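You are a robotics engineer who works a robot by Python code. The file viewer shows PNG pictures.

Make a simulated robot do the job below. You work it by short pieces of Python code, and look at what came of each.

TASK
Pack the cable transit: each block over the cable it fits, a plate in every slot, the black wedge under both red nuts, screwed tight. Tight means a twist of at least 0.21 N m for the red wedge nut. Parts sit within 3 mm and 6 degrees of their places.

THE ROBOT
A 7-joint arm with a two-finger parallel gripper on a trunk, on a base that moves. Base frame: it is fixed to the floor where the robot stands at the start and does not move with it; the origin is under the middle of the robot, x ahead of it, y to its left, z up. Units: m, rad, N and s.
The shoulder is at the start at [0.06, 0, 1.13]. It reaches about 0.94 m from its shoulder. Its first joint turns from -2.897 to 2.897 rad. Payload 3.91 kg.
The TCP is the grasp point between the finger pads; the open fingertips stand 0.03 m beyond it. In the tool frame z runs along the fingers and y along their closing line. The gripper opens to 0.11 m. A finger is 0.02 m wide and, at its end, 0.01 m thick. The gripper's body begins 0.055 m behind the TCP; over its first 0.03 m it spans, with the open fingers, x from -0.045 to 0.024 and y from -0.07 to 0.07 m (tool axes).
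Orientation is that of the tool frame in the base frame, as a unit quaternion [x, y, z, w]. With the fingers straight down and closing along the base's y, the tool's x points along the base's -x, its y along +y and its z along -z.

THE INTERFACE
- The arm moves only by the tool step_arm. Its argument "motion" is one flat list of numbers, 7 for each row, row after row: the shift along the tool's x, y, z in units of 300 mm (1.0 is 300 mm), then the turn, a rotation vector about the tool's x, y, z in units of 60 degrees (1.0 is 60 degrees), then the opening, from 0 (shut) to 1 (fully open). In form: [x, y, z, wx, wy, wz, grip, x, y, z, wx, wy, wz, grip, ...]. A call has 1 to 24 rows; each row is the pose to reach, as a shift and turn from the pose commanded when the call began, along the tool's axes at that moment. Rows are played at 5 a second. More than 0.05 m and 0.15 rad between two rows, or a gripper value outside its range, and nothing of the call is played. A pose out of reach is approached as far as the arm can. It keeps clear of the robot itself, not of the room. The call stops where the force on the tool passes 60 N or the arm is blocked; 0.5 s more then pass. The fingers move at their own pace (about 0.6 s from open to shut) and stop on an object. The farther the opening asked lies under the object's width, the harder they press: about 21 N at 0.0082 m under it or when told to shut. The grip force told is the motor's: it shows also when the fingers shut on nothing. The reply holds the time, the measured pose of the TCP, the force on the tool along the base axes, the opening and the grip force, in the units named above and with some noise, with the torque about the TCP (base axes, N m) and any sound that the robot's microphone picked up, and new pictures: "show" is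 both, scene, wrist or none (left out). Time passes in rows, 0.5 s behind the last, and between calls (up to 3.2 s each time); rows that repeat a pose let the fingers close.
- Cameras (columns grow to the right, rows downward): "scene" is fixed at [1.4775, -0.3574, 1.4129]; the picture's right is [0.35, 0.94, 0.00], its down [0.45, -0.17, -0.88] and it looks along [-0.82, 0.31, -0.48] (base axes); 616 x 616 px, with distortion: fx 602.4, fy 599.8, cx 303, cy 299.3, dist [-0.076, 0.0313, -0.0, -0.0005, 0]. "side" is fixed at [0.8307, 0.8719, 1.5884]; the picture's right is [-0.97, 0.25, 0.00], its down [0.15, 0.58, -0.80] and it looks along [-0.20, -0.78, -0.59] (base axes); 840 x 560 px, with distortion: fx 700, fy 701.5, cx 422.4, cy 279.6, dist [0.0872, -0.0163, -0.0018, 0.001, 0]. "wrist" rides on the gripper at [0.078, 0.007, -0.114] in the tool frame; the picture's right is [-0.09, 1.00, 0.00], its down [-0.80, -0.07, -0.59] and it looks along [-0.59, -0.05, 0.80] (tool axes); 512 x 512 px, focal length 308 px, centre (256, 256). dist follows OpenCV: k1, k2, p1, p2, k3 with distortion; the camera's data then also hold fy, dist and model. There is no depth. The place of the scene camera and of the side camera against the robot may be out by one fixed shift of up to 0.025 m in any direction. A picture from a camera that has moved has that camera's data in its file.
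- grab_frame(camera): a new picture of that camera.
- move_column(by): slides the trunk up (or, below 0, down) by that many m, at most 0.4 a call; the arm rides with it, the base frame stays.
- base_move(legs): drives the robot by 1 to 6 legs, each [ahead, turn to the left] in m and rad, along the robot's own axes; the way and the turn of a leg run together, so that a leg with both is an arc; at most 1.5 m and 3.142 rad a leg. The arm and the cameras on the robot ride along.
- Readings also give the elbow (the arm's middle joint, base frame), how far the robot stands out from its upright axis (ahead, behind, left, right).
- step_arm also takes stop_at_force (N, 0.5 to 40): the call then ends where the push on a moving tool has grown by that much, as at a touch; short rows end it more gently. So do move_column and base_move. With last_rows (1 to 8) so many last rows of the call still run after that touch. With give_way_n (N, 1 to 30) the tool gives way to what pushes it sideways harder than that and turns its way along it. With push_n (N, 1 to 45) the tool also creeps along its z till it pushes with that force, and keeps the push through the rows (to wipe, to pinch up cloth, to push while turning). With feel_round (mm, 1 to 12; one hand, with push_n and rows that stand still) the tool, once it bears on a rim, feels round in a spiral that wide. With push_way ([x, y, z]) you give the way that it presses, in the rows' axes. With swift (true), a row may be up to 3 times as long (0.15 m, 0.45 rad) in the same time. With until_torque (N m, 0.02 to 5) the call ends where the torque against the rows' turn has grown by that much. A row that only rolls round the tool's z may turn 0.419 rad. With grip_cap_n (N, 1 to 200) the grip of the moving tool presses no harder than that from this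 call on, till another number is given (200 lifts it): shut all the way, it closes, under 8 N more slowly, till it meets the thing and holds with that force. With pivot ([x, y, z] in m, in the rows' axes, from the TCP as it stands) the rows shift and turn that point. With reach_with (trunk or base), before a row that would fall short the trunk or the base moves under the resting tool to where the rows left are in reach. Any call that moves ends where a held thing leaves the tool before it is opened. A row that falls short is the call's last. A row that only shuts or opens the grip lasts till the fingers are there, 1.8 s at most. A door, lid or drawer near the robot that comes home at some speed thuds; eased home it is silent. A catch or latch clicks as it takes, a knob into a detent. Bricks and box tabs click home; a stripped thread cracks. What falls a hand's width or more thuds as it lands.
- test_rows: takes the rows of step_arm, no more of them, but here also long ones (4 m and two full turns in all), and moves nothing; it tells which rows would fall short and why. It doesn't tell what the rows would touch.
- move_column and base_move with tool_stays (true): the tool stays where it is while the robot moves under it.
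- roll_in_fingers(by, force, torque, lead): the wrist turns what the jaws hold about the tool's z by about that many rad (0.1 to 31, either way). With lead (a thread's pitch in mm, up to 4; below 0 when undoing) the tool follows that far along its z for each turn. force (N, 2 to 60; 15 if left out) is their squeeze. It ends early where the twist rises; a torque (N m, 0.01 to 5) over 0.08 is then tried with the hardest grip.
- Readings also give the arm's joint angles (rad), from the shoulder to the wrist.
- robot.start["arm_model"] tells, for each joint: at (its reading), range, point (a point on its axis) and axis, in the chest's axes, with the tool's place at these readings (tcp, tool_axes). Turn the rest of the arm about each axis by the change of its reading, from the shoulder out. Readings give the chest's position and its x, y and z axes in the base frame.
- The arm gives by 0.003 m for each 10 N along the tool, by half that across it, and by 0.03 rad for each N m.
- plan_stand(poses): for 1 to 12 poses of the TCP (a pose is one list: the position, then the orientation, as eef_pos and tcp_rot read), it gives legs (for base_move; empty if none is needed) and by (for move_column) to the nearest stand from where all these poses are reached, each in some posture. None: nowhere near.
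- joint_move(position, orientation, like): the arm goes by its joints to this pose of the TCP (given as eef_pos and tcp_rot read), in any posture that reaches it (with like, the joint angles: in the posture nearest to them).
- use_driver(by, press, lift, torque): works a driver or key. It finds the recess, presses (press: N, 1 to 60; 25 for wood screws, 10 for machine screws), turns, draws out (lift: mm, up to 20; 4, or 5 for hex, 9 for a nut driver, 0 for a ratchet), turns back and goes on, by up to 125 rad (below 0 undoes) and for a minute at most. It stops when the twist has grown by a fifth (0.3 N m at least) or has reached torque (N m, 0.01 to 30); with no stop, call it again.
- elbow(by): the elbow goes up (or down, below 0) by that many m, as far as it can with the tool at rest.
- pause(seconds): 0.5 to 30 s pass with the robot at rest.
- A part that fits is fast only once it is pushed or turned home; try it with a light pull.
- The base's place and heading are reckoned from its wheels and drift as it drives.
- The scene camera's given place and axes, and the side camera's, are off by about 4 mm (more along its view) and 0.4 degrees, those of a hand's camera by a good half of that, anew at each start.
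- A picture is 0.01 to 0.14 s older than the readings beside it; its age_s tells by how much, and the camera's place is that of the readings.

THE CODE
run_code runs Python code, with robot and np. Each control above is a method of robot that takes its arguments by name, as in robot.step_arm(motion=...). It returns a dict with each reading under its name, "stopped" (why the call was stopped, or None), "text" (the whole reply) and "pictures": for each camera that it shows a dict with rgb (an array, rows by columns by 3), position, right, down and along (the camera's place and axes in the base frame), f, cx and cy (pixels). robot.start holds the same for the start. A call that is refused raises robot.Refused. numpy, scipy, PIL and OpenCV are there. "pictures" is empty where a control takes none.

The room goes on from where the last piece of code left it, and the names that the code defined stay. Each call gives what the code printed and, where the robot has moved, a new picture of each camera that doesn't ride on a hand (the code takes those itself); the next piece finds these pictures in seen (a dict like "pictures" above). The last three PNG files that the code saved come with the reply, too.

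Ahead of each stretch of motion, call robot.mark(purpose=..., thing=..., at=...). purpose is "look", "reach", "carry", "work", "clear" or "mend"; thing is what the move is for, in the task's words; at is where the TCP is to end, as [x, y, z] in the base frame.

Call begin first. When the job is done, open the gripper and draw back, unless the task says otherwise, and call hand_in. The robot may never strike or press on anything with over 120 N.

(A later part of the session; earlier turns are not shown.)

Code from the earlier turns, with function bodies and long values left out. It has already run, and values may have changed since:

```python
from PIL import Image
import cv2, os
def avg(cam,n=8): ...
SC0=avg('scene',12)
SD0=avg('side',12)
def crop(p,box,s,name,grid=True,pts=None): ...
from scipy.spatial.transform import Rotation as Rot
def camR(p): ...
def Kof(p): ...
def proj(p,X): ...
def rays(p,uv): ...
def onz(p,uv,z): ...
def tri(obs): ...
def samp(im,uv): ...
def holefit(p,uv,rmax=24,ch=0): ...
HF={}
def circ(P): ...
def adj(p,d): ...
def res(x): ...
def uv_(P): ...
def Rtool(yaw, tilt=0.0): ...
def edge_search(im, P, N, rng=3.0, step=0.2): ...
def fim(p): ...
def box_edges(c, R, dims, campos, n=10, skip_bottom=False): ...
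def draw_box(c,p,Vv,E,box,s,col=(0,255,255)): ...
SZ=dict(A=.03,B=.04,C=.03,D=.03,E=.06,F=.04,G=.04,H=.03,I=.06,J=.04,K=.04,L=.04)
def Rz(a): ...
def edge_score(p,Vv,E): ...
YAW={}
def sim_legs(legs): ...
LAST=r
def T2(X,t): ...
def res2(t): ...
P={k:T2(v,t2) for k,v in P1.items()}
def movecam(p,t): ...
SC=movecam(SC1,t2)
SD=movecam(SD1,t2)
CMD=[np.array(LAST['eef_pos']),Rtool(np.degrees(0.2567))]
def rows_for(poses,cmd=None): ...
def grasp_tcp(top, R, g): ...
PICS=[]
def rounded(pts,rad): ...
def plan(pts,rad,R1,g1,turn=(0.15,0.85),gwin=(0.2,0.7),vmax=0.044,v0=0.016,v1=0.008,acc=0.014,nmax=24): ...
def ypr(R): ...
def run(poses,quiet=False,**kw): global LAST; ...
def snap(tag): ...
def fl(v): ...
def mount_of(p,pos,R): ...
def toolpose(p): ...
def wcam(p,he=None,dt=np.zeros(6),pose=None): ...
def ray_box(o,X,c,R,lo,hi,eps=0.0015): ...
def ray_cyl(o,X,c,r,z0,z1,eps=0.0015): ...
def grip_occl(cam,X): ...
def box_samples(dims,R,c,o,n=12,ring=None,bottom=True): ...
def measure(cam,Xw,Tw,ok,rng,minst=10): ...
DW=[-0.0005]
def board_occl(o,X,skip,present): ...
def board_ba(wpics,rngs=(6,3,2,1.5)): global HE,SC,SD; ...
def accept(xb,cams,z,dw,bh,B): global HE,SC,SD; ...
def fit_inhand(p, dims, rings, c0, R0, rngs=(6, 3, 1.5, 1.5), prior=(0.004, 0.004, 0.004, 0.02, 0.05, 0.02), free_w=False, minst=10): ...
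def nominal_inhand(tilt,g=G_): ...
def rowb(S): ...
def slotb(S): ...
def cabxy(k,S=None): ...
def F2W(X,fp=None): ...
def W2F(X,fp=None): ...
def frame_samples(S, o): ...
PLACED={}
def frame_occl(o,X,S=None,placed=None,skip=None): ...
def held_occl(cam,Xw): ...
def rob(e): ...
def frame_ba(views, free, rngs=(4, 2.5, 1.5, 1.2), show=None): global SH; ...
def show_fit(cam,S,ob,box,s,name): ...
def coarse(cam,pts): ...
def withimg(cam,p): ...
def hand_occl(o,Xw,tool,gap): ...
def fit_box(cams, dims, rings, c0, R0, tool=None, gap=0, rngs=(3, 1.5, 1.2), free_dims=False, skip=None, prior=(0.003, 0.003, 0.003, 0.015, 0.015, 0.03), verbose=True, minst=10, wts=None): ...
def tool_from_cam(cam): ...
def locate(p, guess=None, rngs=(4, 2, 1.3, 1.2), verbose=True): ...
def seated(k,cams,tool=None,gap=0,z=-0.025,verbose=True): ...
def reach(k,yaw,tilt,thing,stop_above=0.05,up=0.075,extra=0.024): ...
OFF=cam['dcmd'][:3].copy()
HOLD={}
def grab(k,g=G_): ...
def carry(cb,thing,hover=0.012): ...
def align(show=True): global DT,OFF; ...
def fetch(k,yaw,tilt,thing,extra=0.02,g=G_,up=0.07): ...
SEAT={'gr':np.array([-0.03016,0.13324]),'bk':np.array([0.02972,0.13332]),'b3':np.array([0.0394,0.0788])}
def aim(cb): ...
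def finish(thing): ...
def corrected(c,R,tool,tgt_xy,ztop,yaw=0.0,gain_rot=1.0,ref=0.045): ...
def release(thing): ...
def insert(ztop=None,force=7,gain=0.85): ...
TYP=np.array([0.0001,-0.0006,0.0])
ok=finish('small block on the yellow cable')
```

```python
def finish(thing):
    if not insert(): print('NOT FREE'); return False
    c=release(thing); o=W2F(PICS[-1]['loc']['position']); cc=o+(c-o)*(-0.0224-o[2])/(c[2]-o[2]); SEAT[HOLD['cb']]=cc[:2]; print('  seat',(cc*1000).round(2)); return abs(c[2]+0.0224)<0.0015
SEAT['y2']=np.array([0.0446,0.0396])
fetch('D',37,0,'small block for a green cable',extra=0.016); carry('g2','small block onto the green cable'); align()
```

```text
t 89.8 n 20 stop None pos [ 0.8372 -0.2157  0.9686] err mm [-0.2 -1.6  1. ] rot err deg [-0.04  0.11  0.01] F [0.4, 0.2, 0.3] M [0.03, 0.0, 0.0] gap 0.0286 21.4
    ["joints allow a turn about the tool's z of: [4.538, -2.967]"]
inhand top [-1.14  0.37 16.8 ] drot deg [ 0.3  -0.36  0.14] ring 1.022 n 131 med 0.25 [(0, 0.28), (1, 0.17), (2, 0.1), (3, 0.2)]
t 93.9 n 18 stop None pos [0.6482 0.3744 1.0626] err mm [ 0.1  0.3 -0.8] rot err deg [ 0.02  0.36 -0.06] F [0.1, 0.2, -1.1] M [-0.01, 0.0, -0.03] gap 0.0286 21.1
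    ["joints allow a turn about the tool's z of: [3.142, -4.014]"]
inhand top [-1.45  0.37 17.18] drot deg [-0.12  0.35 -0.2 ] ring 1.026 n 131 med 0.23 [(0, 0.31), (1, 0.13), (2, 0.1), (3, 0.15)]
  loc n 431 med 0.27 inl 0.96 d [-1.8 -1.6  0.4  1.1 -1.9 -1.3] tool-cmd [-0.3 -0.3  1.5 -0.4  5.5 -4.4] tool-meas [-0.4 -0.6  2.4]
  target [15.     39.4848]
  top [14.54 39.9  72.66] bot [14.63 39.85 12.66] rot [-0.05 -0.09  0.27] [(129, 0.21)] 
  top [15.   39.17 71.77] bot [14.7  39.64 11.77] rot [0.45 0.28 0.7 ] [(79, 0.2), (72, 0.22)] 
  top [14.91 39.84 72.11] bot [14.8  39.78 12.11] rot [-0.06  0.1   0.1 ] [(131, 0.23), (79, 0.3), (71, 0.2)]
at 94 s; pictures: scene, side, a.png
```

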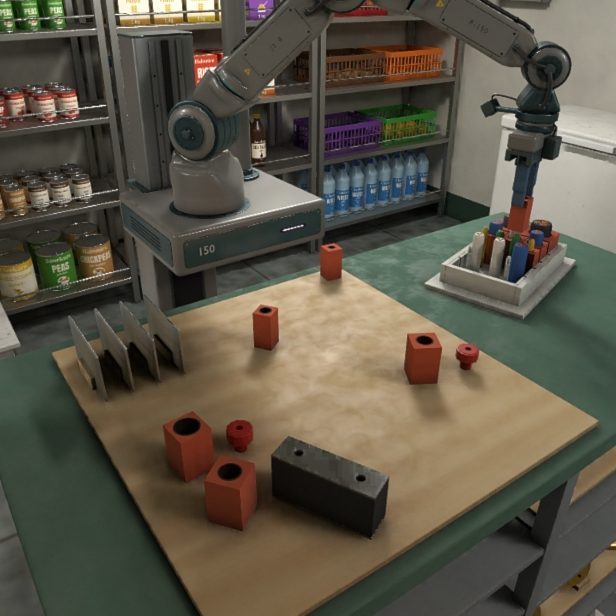

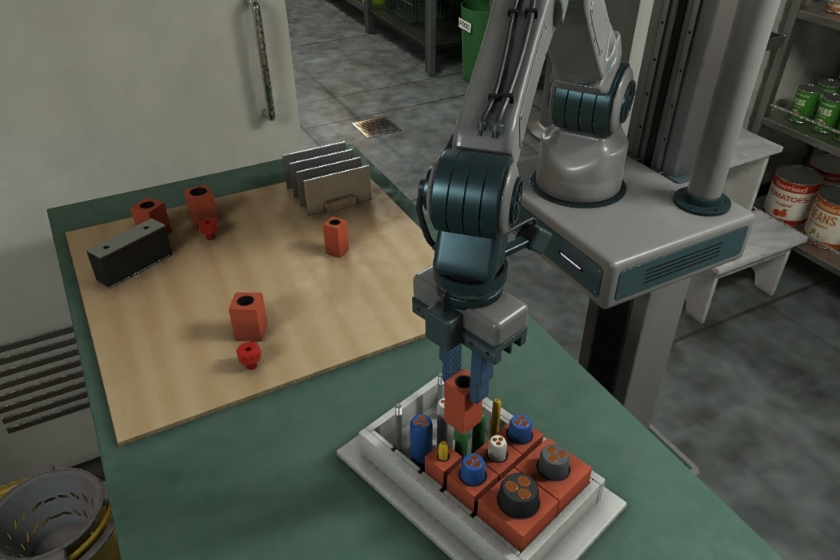

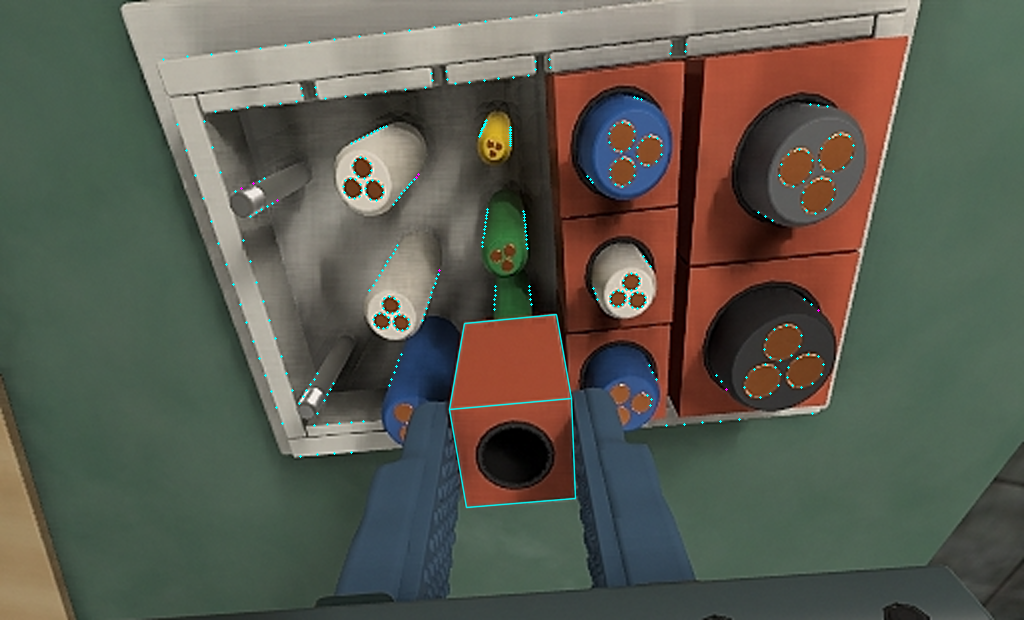

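```python
ok=finish('small block on the green cable'); print(ok)
if ok:
    fetch('C',49,0,'small block for a green cable',extra=0.016); carry('g1','small block onto the green cable'); align()
```

```text
aim [14.9  39.48] corr [-0.  -0.2 -4. ] ztop -6.8
t 97.5 n 8 stop None pos [0.6485 0.3737 0.9854] err mm [ 0.4 -0.2  0.8] rot err deg [0.03 0.08 0.03] F [-0.3, -0.6, -1.0] M [0.0, 0.01, 0.04] gap 0.0286 21.0
    ["joints allow a turn about the tool's z of: [3.142, -4.014]"]
t 98.0 n 1 stop None pos [0.6484 0.3738 0.9852] err mm [ 0.3 -0.1  0.6] rot err deg [-0.08  0.05  0.03] F [-0.2, 0.7, -0.1] M [0.0, 0.01, 0.01] gap 0.0328 0.1
    ['mean force: [-0.22, -0.16, -0.11]', "joints allow a turn about the tool's z of: [3.142, -4.014]"]
  loc n 386 med 0.27 inl 0.94 d [-1.2 -1.2 -0.8  1.8  1.5  0.4] tool-cmd [-0.1 -0.5  1.3 -2.8  3.6  0. ] tool-meas [-0.4 -0.4  0.7]
  top [ 14.49  39.11 -21.92] bot [ 14.63  39.03 -81.92] rot [-0.07 -0.14  0.32] [(90, 0.17)] 
  seat [ 14.74  39.09 -22.4 ]
True
t 102.0 n 17 stop None pos [ 0.7198 -0.1281  0.9673] err mm [-0.6 -0.5 -0.3] rot err deg [-0.15  0.06 -0.15] F [0.1, 0.1, 0.2] M [0.02, 0.02, -0.01] gap 0.0287 20.9
    ["joints allow a turn about the tool's z of: [4.887, -3.142]"]
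inhand top [-0.59  0.45 16.46] drot deg [ 1.2 -0.4 -0.2] ring 1.025 n 131 med 0.2 [(0, 0.29), (1, 0.11), (2, 0.08), (3, 0.23)]
t 105.4 n 15 stop None pos [0.6225 0.359  1.0636] err mm [-0.5  0.   0.8] rot err deg [ 0.06 -0.22  0.05] F [0.0, 0.3, -1.0] M [-0.02, 0.01, -0.02] gap 0.0287 20.5
    ["joints allow a turn about the tool's z of: [3.142, -4.014]"]
inhand top [-0.54  0.48 16.24] drot deg [-0.18  0.16  0.07] ring 1.023 n 131 med 0.2 [(0, 0.37), (1, 0.11), (2, 0.11), (3, 0.16)]
  loc n 366 med 0.27 inl 0.93 d [-1.2  0.8 -0.5  3.2 -0.6 -0.3] tool-cmd [-1.4  0.   2.2  0.6 -1.1 -1.6] tool-meas [-0.9  0.   1.4]
  target [-15.      39.4848]
  top [-16.23  40.5   73.48] bot [-15.59  39.45  13.49] rot [-1.   -0.6   0.48] [(129, 0.23)] 
  top [-15.71  40.05  72.86] bot [-15.33  39.05  12.87] rot [-0.96 -0.35  1.33] [(78, 0.25), (65, 0.23)] 
  top [-15.89  40.45  72.96] bot [-15.41  39.36  12.97] rot [-1.05 -0.46  0.34] [(131, 0.21), (77, 0.32), (68, 0.31)]
at 105 s; pictures: scene, side, b.png, a.png
```

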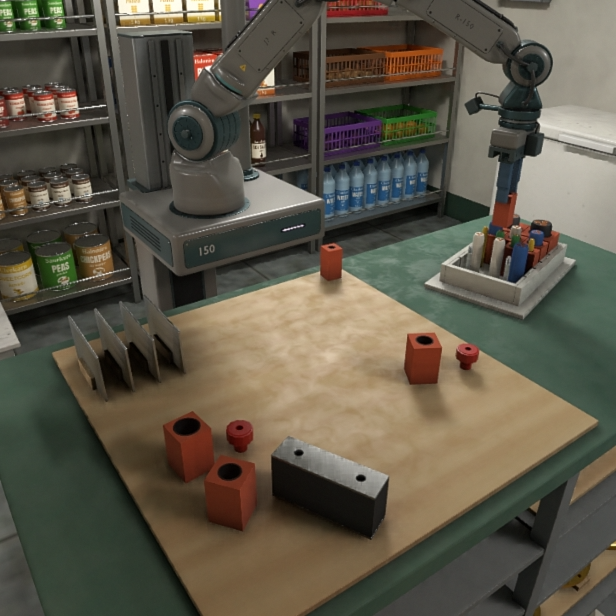

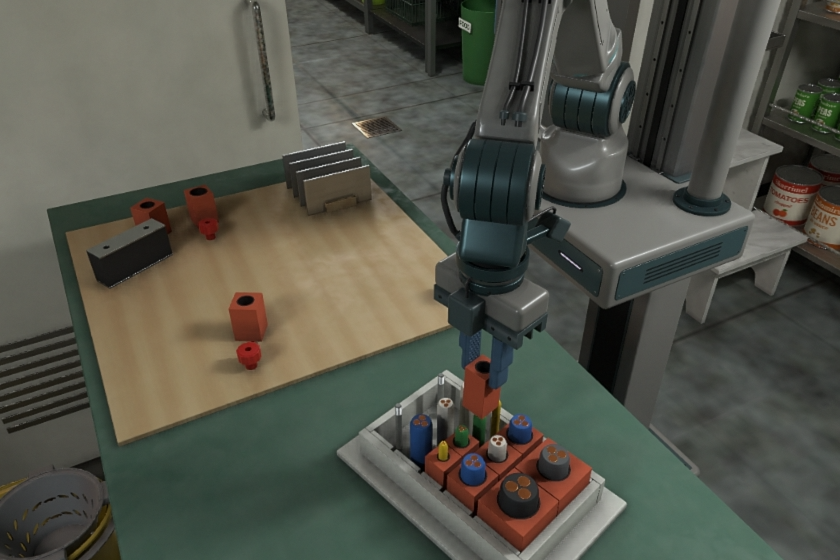

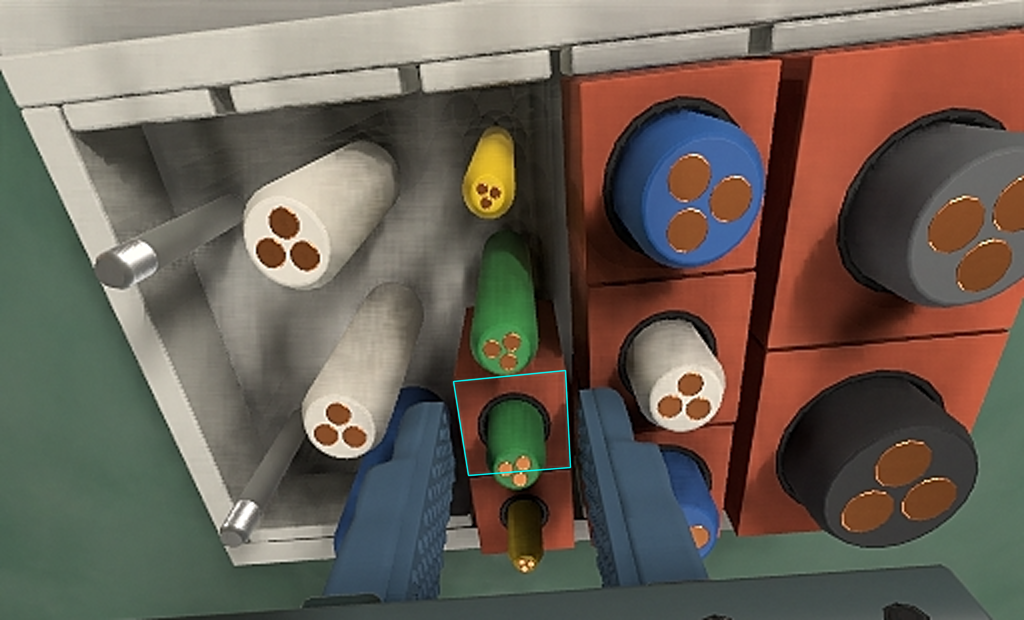

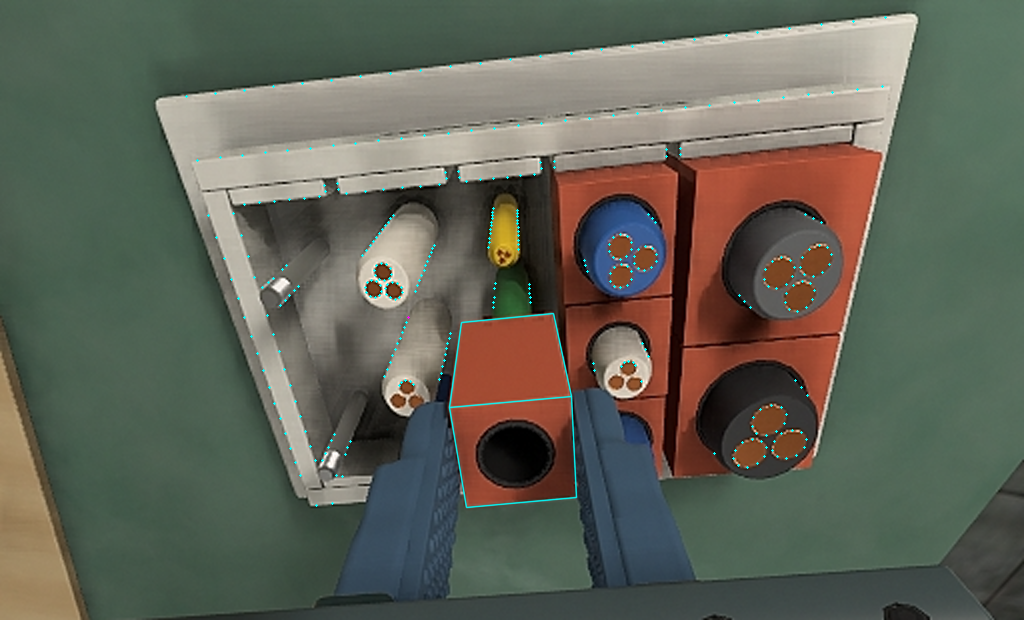

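```python
TYP=np.array([-0.0002,-0.0006,0.0])
ok=finish('small block on the green cable'); print(ok)
if ok:
    fetch('A',8,0,'small block for a yellow cable',extra=0.016); carry('y1','small block onto the yellow cable'); align()
```

```text
aim [-15.03  39.48] corr [ 0.9 -0.2 -4. ] ztop -5.9
t 109.2 n 8 stop None pos [0.6241 0.3576 0.9834] err mm [ 0.2 -1.1 -0.5] rot err deg [-0.15  0.28 -0.13] F [-0.1, 0.5, 0.7] M [0.04, 0.02, 0.03] gap 0.0287 21.0
    ["joints allow a turn about the tool's z of: [3.316, -4.189]"]
t 109.8 n 1 stop None pos [0.6245 0.3575 0.9846] err mm [ 0.6 -1.2  0.7] rot err deg [-0.15  0.28 -0.24] F [-0.5, 0.5, 0.0] M [0.0, 0.01, -0.02] gap 0.0326 0.0
    ['mean force: [-0.27, -0.25, -0.31]', "joints allow a turn about the tool's z of: [3.316, -4.189]"]
  loc n 310 med 0.27 inl 0.9 d [-1.2 -0.9 -0.4  1.5 -1.7 -0.1] tool-cmd [-0.2 -0.3  1.8 -2.2  3.1 -4.7] tool-meas [-0.8  0.9  1.1]
  top [-14.93  39.1  -22.36] bot [-14.78  39.06 -82.36] rot [-0.04 -0.14  0.25] [(99, 0.18)] 
  seat [-14.91  39.1  -22.4 ]
True
t 113.6 n 14 stop None pos [0.5398 0.0534 0.9675] err mm [ 0.4 -0.8 -0.1] rot err deg [-0.01  0.11 -0.14] F [0.0, -0.7, 0.2] M [0.0, -0.06, 0.0] gap 0.029 20.7
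    ["joints allow a turn about the tool's z of: [3.665, -4.712]"]
inhand top [-0.06  0.33 16.09] drot deg [-0.23 -0.22  0.04] ring 1.02 n 130 med 0.2 [(0, 0.43), (1, 0.1), (2, 0.11), (3, 0.15)]
t 116.2 n 11 stop None pos [0.5975 0.3437 1.0619] err mm [-0.6 -0.2 -0.1] rot err deg [ 0.06 -0.22 -0.06] F [-0.3, 0.0, -0.8] M [-0.02, 0.03, 0.02] gap 0.029 20.8
    ["joints allow a turn about the tool's z of: [3.316, -4.189]"]
inhand top [-0.07  0.35 16.06] drot deg [-0.07  0.09 -0.07] ring 1.023 n 131 med 0.23 [(0, 0.37), (1, 0.16), (2, 0.1), (3, 0.14)]
  loc n 306 med 0.2 inl 0.96 d [-1.4 -0.9 -0.1  1.8 -2.2  0.1] tool-cmd [-0.8 -0.2  0.9  1.1 -3.1 -0.2] tool-meas [-0.2  0.   1. ]
  target [-45.      39.4848]
  top [-45.24  39.55  71.51] bot [-44.69  39.81  11.51] rot [ 0.25 -0.52  0.47] [(130, 0.29)] 
  top [-44.83  38.98  71.08] bot [-44.73  39.6   11.08] rot [ 0.59 -0.1   1.12] [(84, 0.19), (66, 0.18)] 
  top [-44.99  39.51  71.18] bot [-44.6   39.75  11.18] rot [ 0.23 -0.37  0.35] [(130, 0.26), (83, 0.28), (65, 0.21)]
at 116 s; pictures: scene, side, b.png, a.png
```

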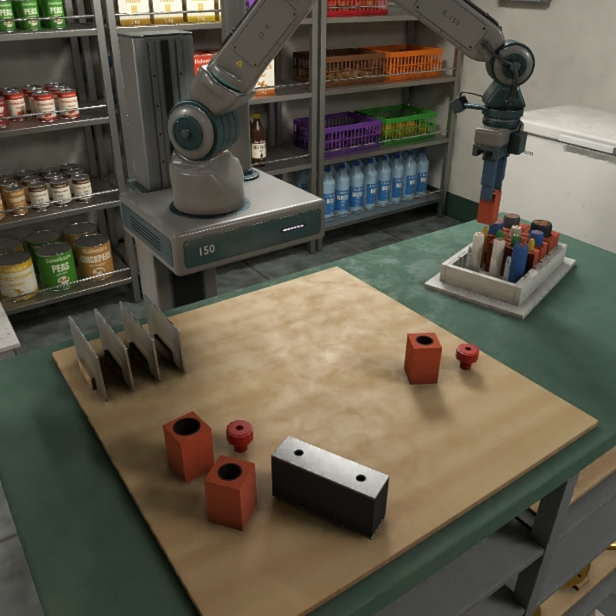

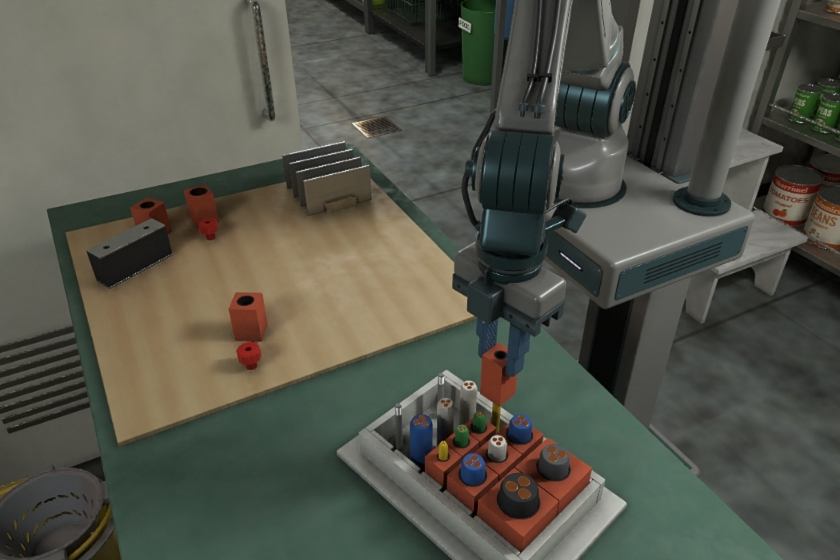

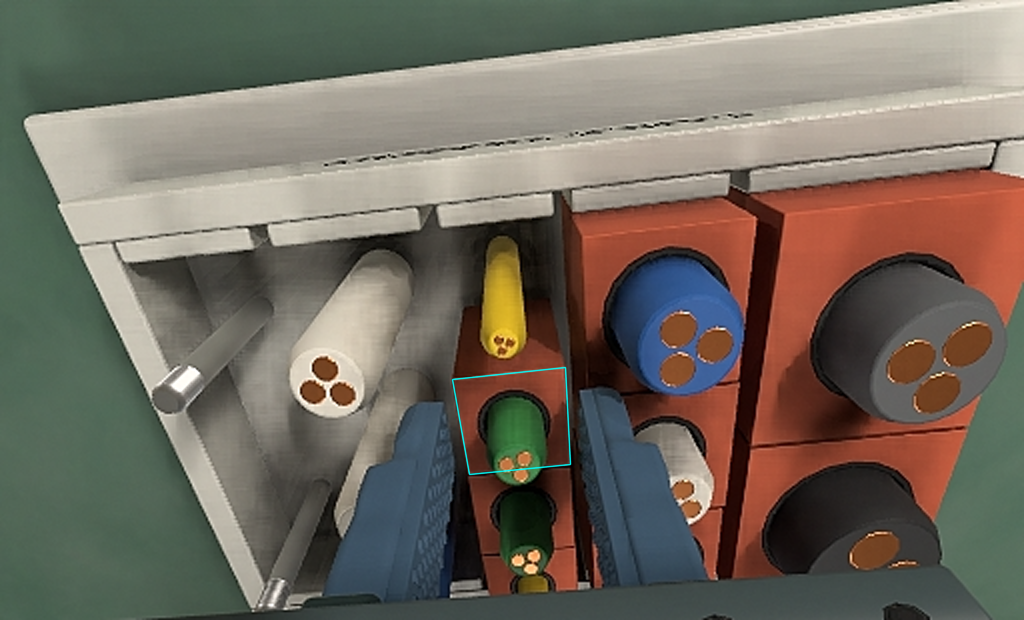

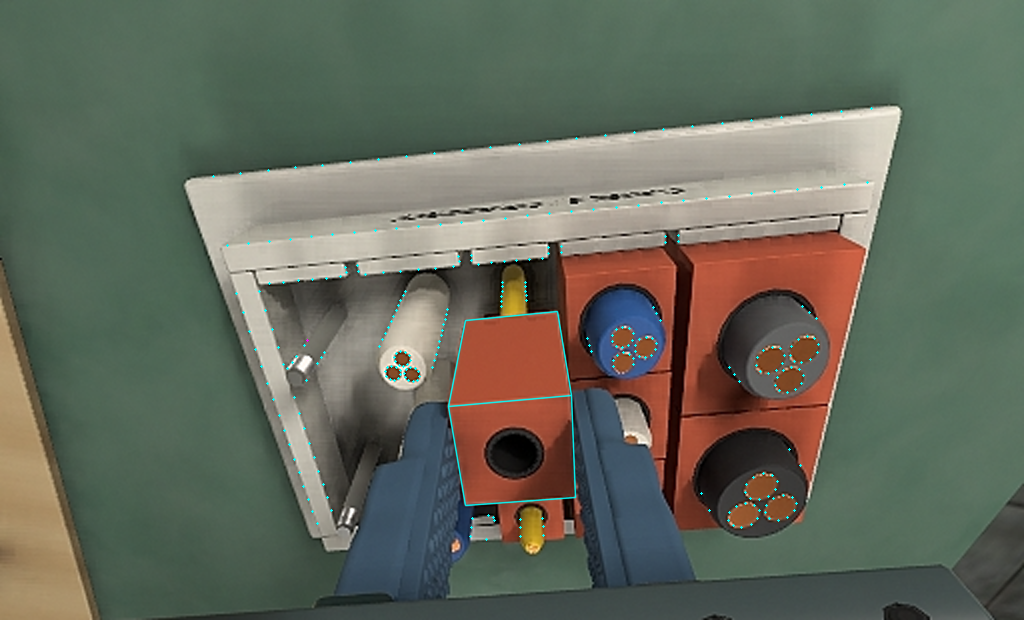

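```python
ok=finish('small block on the yellow cable'); print(ok)
if ok:
    fetch('F',20,0,'medium block for a blue cable',extra=0.016); carry('b1','medium block onto the blue cable'); align()
```

```text
aim [-45.    39.48] corr [-0.2  0.2 -4. ] ztop -5.6
t 119.8 n 8 stop None pos [0.598  0.343  0.9854] err mm [ 0.1 -1.1  0.2] rot err deg [-0.17 -0.07 -0.01] F [0.2, 0.3, -1.4] M [0.07, 0.01, 0.0] gap 0.029 21.1
    ["joints allow a turn about the tool's z of: [3.316, -4.189]"]
t 120.7 n 1 stop None pos [0.5983 0.3431 0.9858] err mm [ 0.4 -1.   0.6] rot err deg [-0.17 -0.07 -0.01] F [0.1, 0.1, -0.7] M [0.0, 0.01, 0.03] gap 0.0326 0.0
    ['mean force: [0.42, -0.21, -0.38]', "joints allow a turn about the tool's z of: [3.316, -4.189]"]
  loc n 193 med 0.22 inl 0.97 d [-1.1 -0.8 -0.2  1.5 -0.2 -1.4] tool-cmd [ 0.  -0.7  1.3 -0.4 -3.  -4.1] tool-meas [-0.4  0.3  0.7]
  top [-45.18  39.47 -22.42] bot [-45.08  39.53 -82.41] rot [ 0.06 -0.1  -0.02] [(76, 0.22)] 
  seat [-45.19  39.47 -22.4 ]
True
t 126.5 n 22 stop None pos [ 0.9375 -0.2872  0.9668] err mm [-1.7 -0.7 -0.8] rot err deg [-0.04  0.23  0.07] F [0.3, -1.3, 1.0] M [-0.08, 0.01, 0.02] gap 0.0389 21.5
    ["joints allow a turn about the tool's z of: [4.014, -2.793]"]
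inhand top [-2.22  0.39 16.4 ] drot deg [ 0.21 -0.23  0.17] ring 1.012 n 149 med 0.19 [(0, 0.39), (1, 0.13), (2, 0.08), (3, 0.15)]
t 130.9 n 19 stop None pos [0.6909 0.3517 1.0619] err mm [ 1.3 -0.2 -0.8] rot err deg [ 0.11  0.03 -0.06] F [-0.2, -0.2, -1.6] M [-0.01, 0.01, 0.0] gap 0.0389 20.7
    ["joints allow a turn about the tool's z of: [3.142, -3.84]"]
inhand top [-1.98  0.4  16.29] drot deg [-0.15 -0.15 -0.23] ring 1.011 n 151 med 0.26 [(0, 0.24), (1, 0.15), (2, 0.1), (3, 0.34)]
  loc n 345 med 0.3 inl 0.92 d [-2.  -0.6  0.9 -0.8  3.3  1.7] tool-cmd [ 0.6 -0.3  0.8 -0.2  3.1 -4.9] tool-meas [-0.8 -0.1  1.6]
  target [40.  0.]
  top [40.72 -0.7  71.73] bot [41.02 -0.69 11.73] rot [ 0.01 -0.28  0.12] [(151, 0.23)] 
  top [40.74 -1.34 71.05] bot [41.03 -0.89 11.06] rot [ 0.43 -0.27  0.12] [(81, 0.27), (82, 0.32)] 
  top [40.84 -0.73 71.53] bot [41.09 -0.72 11.53] rot [ 0.01 -0.24  0.03] [(151, 0.24), (81, 0.19), (82, 0.53)]
at 131 s; pictures: scene, side, b.png, a.png
```

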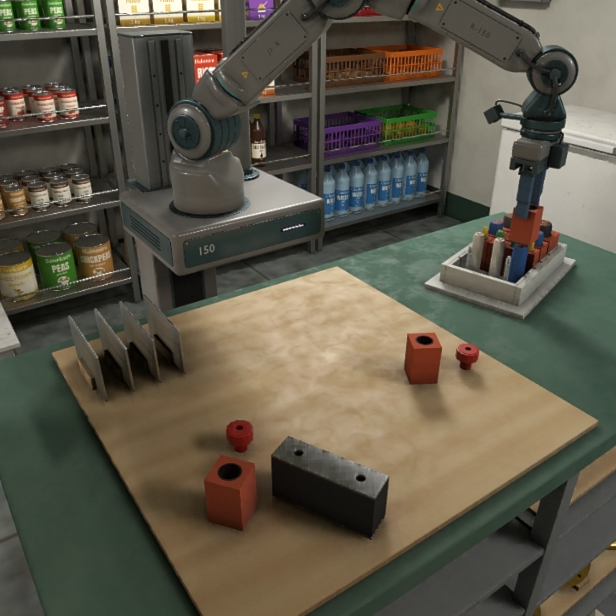

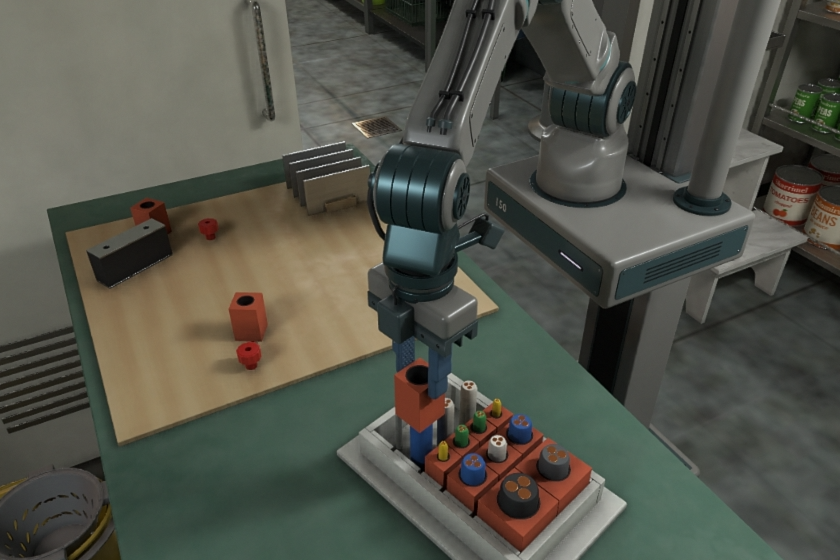

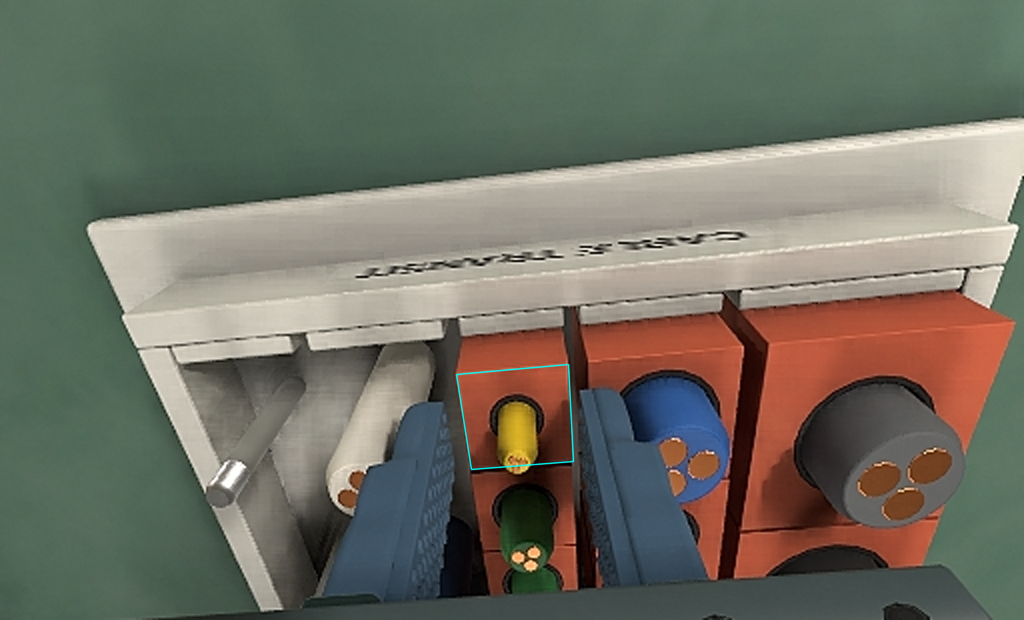

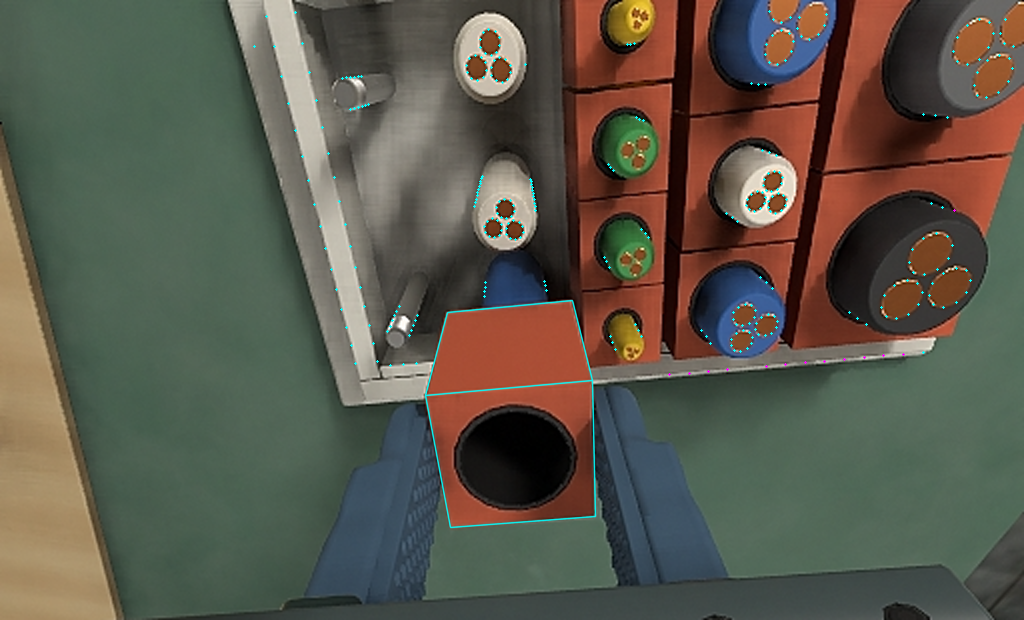

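```python
ok=finish('medium block on the blue cable'); print(ok)
if ok:
    fetch('G',-38,18,'medium block for a white cable',extra=0.016); carry('w2','medium block onto the white cable'); align()
```

```text
aim [40.  0.] corr [-0.8  0.4 -4. ] ztop -5.9
t 134.6 n 8 stop None pos [0.6894 0.3532 0.9854] err mm [0.6 1.  0.1] rot err deg [ 0.22 -0.14 -0.03] F [-0.1, -0.9, -1.4] M [0.04, -0.02, 0.0] gap 0.0389 20.7
    ["joints allow a turn about the tool's z of: [3.142, -4.014]"]
t 135.4 n 1 stop None pos [0.6889 0.3535 0.9854] err mm [0.1 1.3 0.1] rot err deg [-0.2   0.1  -0.28] F [0.5, 0.7, -0.5] M [-0.03, 0.01, 0.02] gap 0.043 0.0
    ['mean force: [0.27, -0.52, 0.13]', "joints allow a turn about the tool's z of: [3.142, -4.014]"]
  loc n 280 med 0.33 inl 0.94 d [-1.5 -1.  -1.1 -0.9  0.3  0.5] tool-cmd [-0.4 -0.6  1.8 -5.9  1.6 -4.6] tool-meas [-0.5 -1.8  1.7]
  top [ 39.57  -0.4  -21.9 ] bot [ 39.62  -0.62 -81.9 ] rot [-0.21 -0.05 -0.06] [(95, 0.18)] 
  seat [ 39.83  -0.43 -22.4 ]
True
t 140.6 n 21 stop None pos [ 1.0152 -0.2529  0.968 ] err mm [-0.1  0.2  1.9] rot err deg [ 0.23 -0.01  0.17] F [-0.3, 0.7, 1.4] M [0.01, -0.02, 0.01] gap 0.0389 20.6
    ["joints allow a turn about the tool's z of: [2.793, -4.014]"]
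inhand top [-3.87  0.24 17.87] drot deg [-0.75 -0.21  0.18] ring 1.024 n 151 med 0.2 [(0, 0.25), (1, 0.16), (2, 0.17), (3, 0.09)]
t 142.9 n 19 stop stopped in row 10: the held thing left the tool; the commanded pose is now the measured one pos [ 0.8883 -0.0537  1.088 ] err mm [ 239.9 -381.9   25.7] rot err deg [  0.    -0.09 -45.34] F [1.0, 0.1, -0.8] M [0.03, 0.01, 0.01] gap 0.0 16.5
    ["joints allow a turn about the tool's z of: [3.316, -4.014]", 'heard: thud', 'stopped in row 10: the held thing left the tool; the commanded pose is now the measured one']
inhand top [-3.66 -0.78 18.18] drot deg [ 0.04 -0.9  -0.18] ring 1.0 n 10 med 0.21 [(0, 0.57), (1, 0.01), (2, 0.07)]
numpy/_core/fromnumeric.py:3860: RuntimeWarning: Mean of empty slice.
  return _methods._mean(a, axis=axis, dtype=dtype,
numpy/_core/_methods.py:144: RuntimeWarning: invalid value encountered in scalar divide
  ret = ret.dtype.type(ret / rcount)
  loc n 0 med nan inl nan d [0. 0. 0. 0. 0. 0.] tool-cmd [ 242.3 -382.7   28.2   -1.6   -3.4 -790.7] tool-meas [ 2.4 -0.8  2.5]
  target [0. 0.]
  top [  11.2  -460.26   98.63] bot [  12.65 -460.83   38.65] rot [  0.03  -1.52 -44.95] [(11, 0.25)] 
  top [  11.49 -459.92   97.36] bot [  11.4  -461.18   37.37] rot [ -1.18  -0.4  -46.22] [(20, 0.66), (22, 0.99)] 
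  top [  11.43 -461.14   97.93] bot [  12.09 -461.7    37.93] rot [ -0.25  -0.81 -45.7 ] [(12, 0.3), (23, 1.05), (23, 1.0)]
at 143 s; pictures: scene, side, b.png, a.png
```

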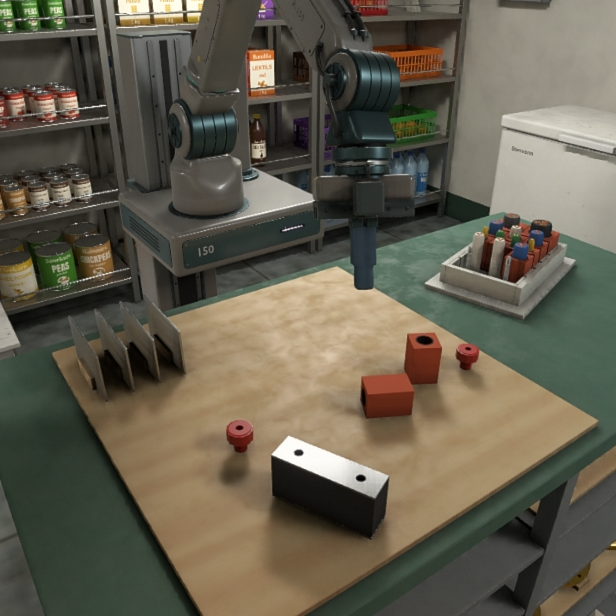

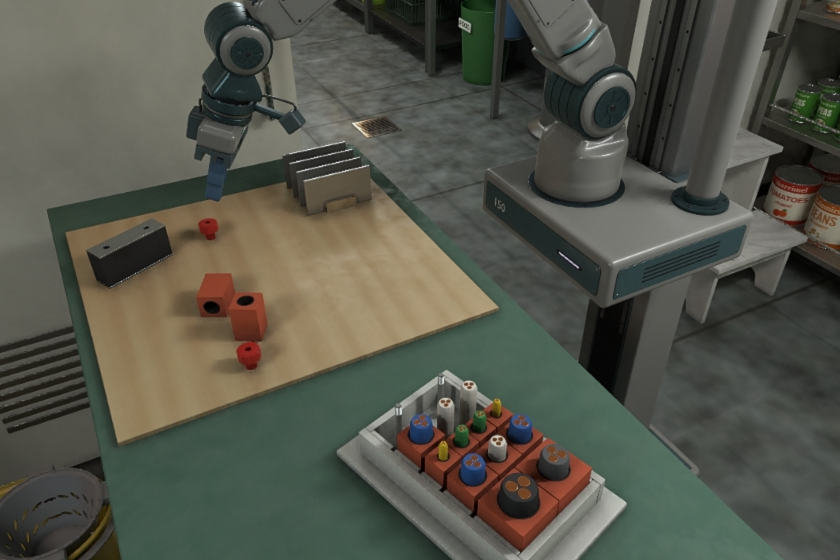

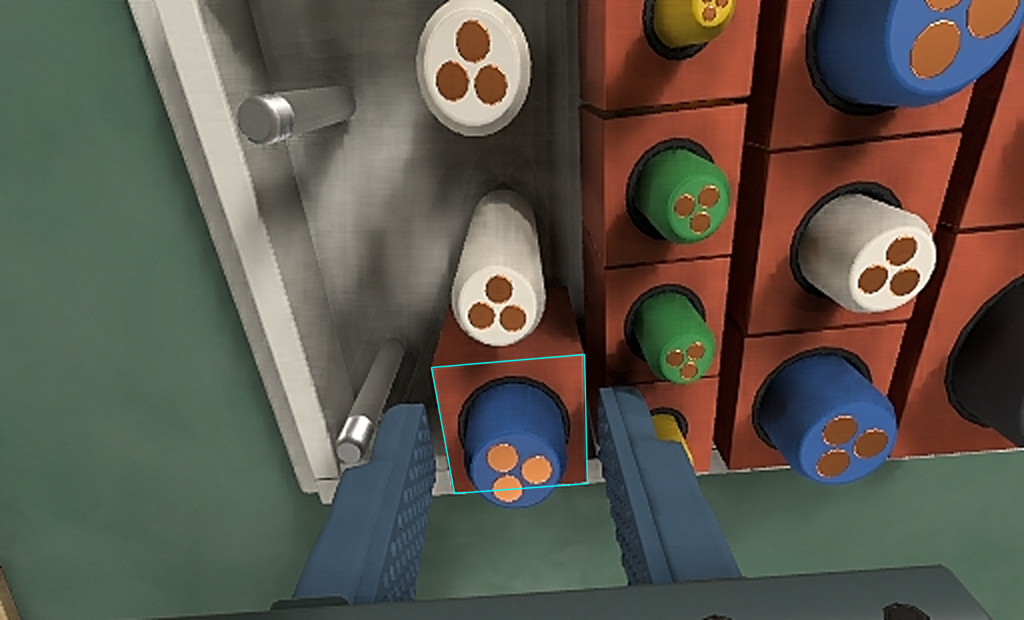

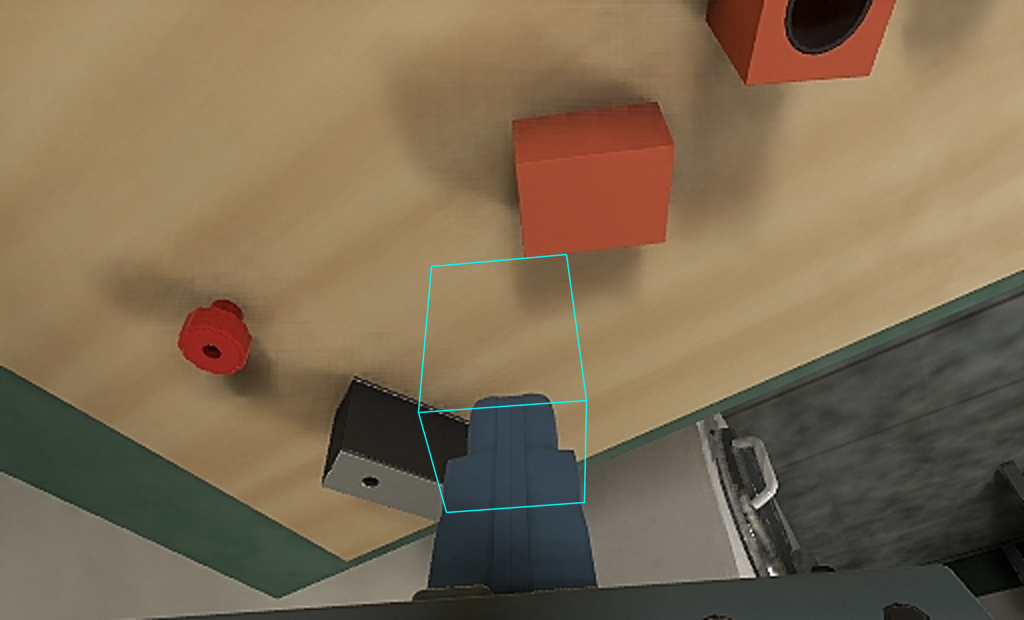

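```python
CMD[0]=np.array(LAST['eef_pos']); CMD[1]=Rot.from_quat(LAST['tcp_rot']); print(CMD[0],ypr(CMD[1]),LAST['joint angles'],OFF*1000)
OFF=np.array([-0.0002,-0.0002,0.001])
SC2=avg('scene',12); SD2=avg('side',12)
crop(SD2,(185,260,280,350),12,'a.png'); crop(SC2,(345,325,455,425),10,'b.png')
d1=np.abs(SC2['f32']/SC2['f32'][540:600,180:300].mean()-SC0['f32']/SC0['f32'][540:600,180:300].mean()).sum(2)
d2=np.abs(SD2['f32']/SD2['f32'][400:430,130:200].mean()-SD0['f32']/SD0['f32'][400:430,130:200].mean()).sum(2)
a=np.clip(d1[320:550,200:500]*200,0,255).astype(np.uint8); b=np.clip(d2[170:400,70:370]*200,0,255).astype(np.uint8)
Image.fromarray(cv2.resize(np.c_[a,b],None,fx=2,fy=2,interpolation=cv2.INTER_CUBIC)).save('c.png')
for k in('W1','W2'):
    ca=holefit(SC2,HF[k][0])[0]; cb=holefit(SD2,HF[k][1])[0]; print(k,ca-HF[k][0],cb-HF[k][1])
```

```text
[ 0.8883 -0.0537  1.088 ] [-14.5396  18.0908  -0.0115] [0.054, 0.524, -0.072, 1.616, -0.133, 0.714, 0.482] [ 121.1153 -191.4458   14.6536]
W1 [-0.0521  0.0075] [-0.0117  0.0421]
W2 [-0.0189  0.0278] [-0.1113  0.0052]
at 143 s; pictures: a.png, b.png, c.png
```

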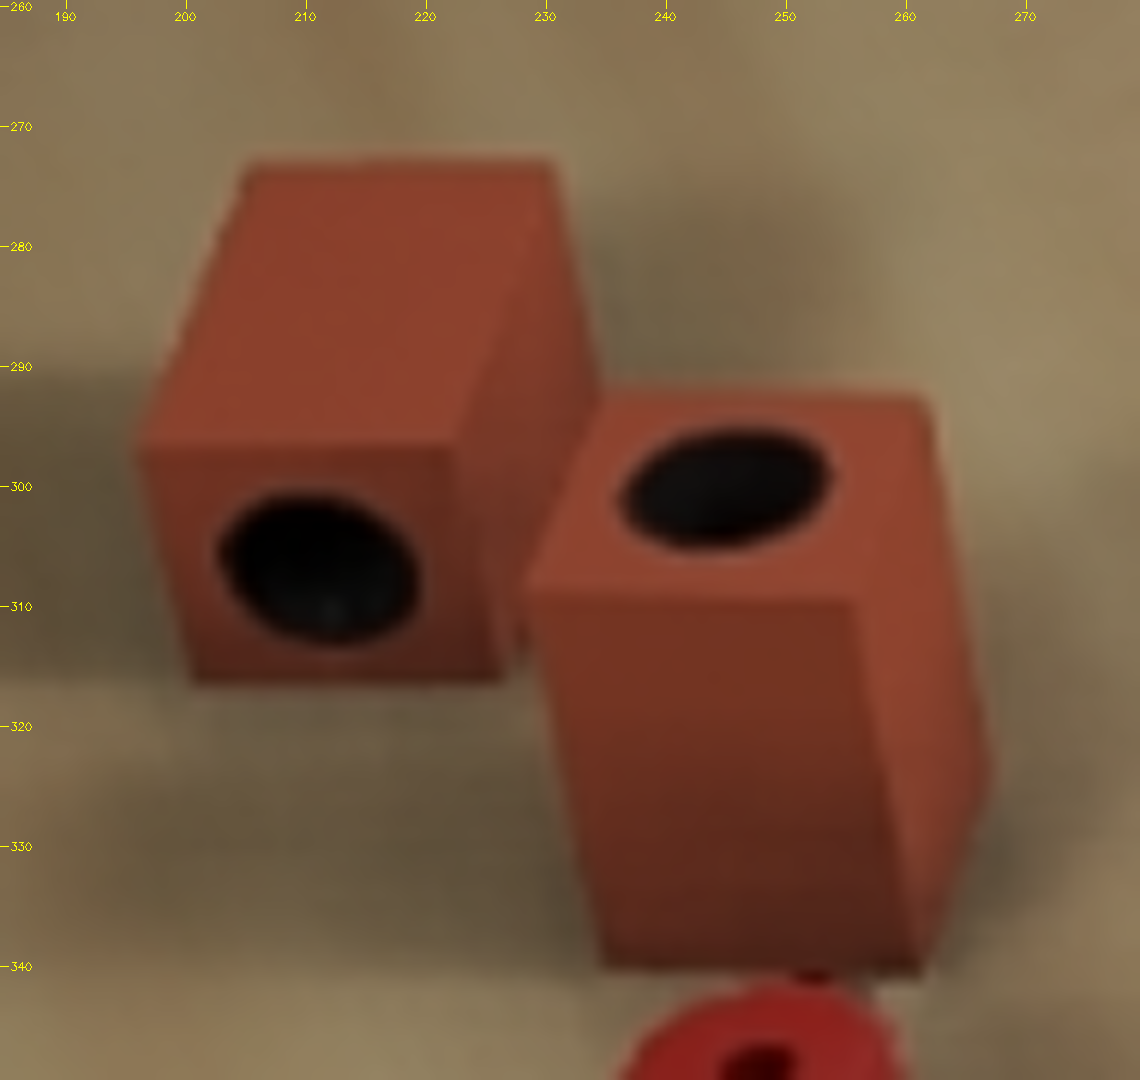

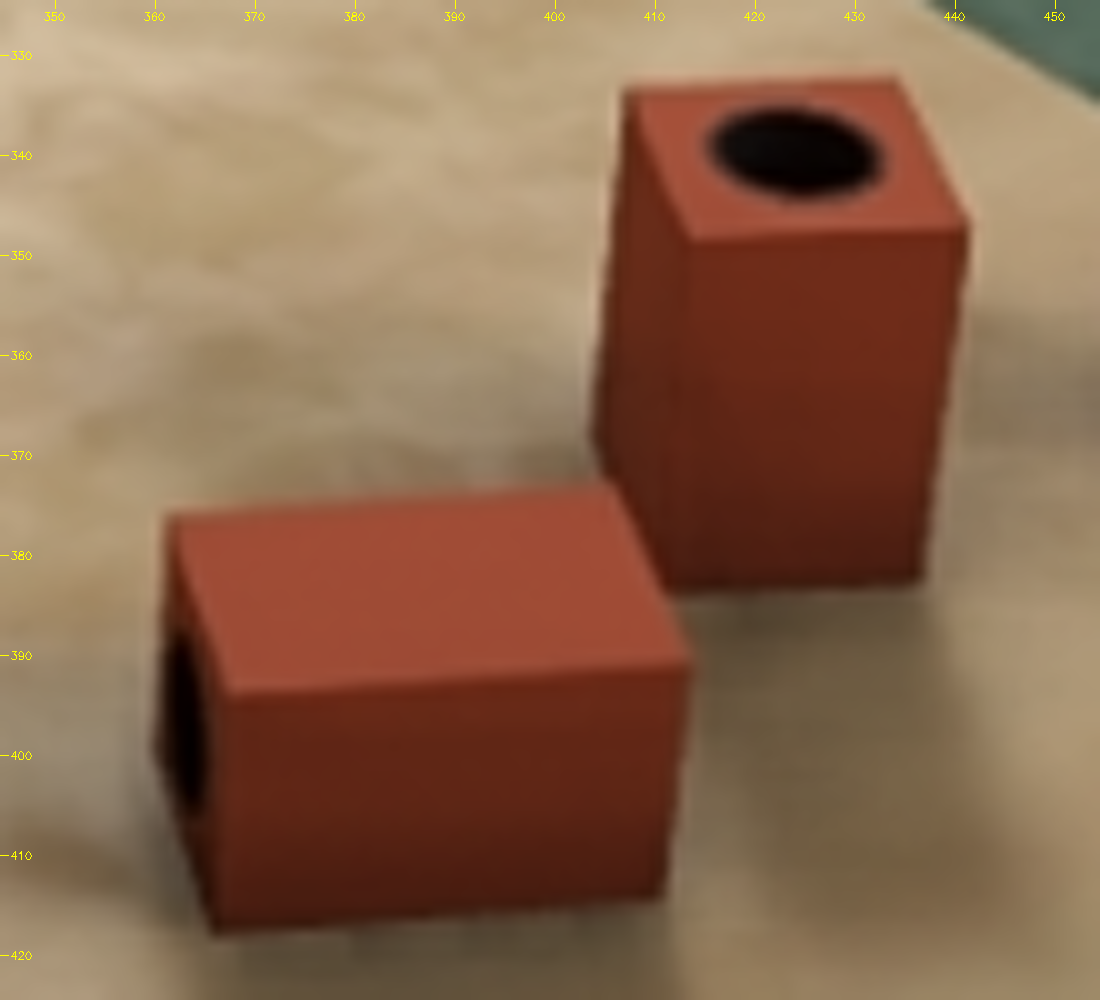

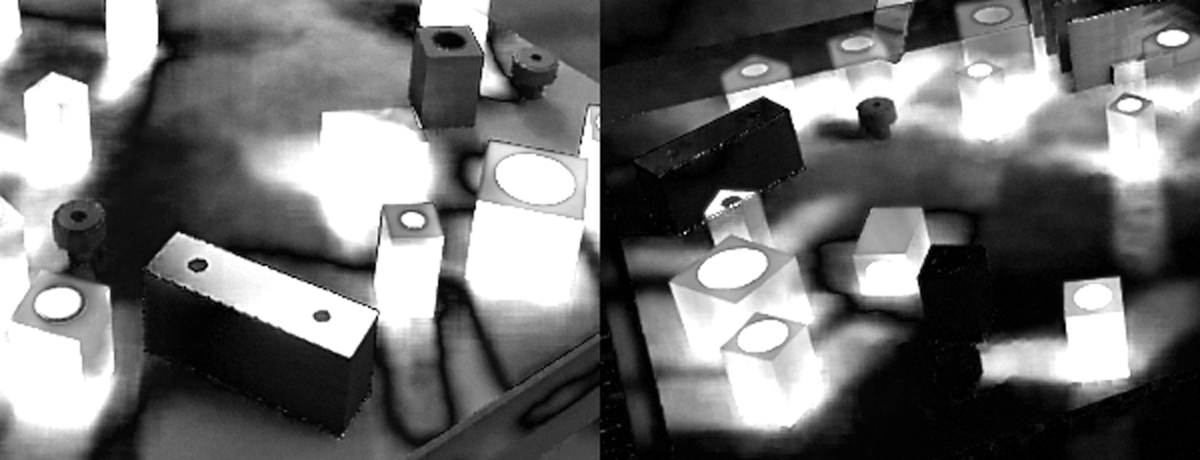

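```python
sd=withimg(SD,SD2); sc=withimg(SC,SC2); zb=P['K'][2]-0.06
print(onz(sd,[(196,296.7),(222.5,296.7),(230.5,272.7),(205,273)],zb+0.0389),onz(sc,[(413.7,390.3),(405.7,373),(361,375.8),(367.3,394)],zb+0.0389))
Q=onz(sd,[(196,296.7),(222.5,296.7),(230.5,272.7),(205,273)],zb+0.0389); cen=Q.mean(0)-[0,0,0.01945]; ax=(Q[0]+Q[1]-Q[2]-Q[3]); ax/=np.linalg.norm(ax)
R0=np.c_[np.array([0,0,1.]),np.cross(ax,[0,0,1.]),ax]; print(np.linalg.det(R0))
pw=PICS[-1]; pw['gap']=0.0; wc=wcam(pw)
c,RG,obs=fit_box([sd,sc,wc],(0.0389,0.0389,0.06),[],cen+0.03*ax,R0,rngs=(4,2,1.5,1.2))
GL=dict(c=c-0.03*RG[:,2],ax=RG[:,2]); print(GL,np.degrees(np.arctan2(RG[1,2],RG[0,2])),RG)
def rect(cam,c,e1,e2,half=0.022,n=330):
    s=np.linspace(-half,half,n); X=c+s[None,:,None]*e1+s[:,None,None]*e2; q=proj(cam,X.reshape(-1,3)).reshape(n,n,2).astype(np.float32)
    return cv2.remap(fim(cam).astype(np.float32),q[...,0],q[...,1],cv2.INTER_CUBIC)
ims=[rect(sd,c,RG[:,1],-RG[:,0]),rect(sc,c-0.06*RG[:,2],RG[:,1],-RG[:,0]),rect(sd,P['K'],Rz(YAW['K'])[:,0],Rz(YAW['K'])[:,1]),rect(sc,P['K'],Rz(YAW['K'])[:,0],Rz(YAW['K'])[:,1])]
im=np.concatenate([np.clip(255*(np.clip(i,0,255)/255)**0.55,0,255) for i in ims],1).astype(np.uint8).copy()
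for j in range(4):
    for r_ in(0.011,0.0124): cv2.circle(im,(165+330*j,165),int(r_/0.044*330),(0,255,255),1)
Image.fromarray(im).save('a.png')
crop(pw,(240,0,460,140),6,'b.png')
```

```text
[[ 0.9453 -0.0034  0.9305]
 [ 0.9078  0.0061  0.9305]
 [ 0.8945 -0.0528  0.9305]
 [ 0.9323 -0.0614  0.9305]] [[ 0.945  -0.0027  0.9305]
 [ 0.9085  0.006   0.9305]
 [ 0.8936 -0.0516  0.9305]
 [ 0.9313 -0.0607  0.9305]]
0.9999999999999999
  top [  65.69 -422.55  -64.47] bot [  23.78 -465.48  -64.24] rot [-100.57  -42.91 -100.57] [(89, 0.4), (84, 0.35), (135, 0.17)] 
{'c': array([ 0.9199, -0.027 ,  0.9112]), 'ax': array([ 0.2387,  0.9711, -0.0039])} 76.18717901330899 [[-0.008   0.971   0.2387]
 [ 0.006  -0.2387  0.9711]
 [ 1.      0.0092 -0.0039]]
at 143 s; pictures: a.png, b.png
```

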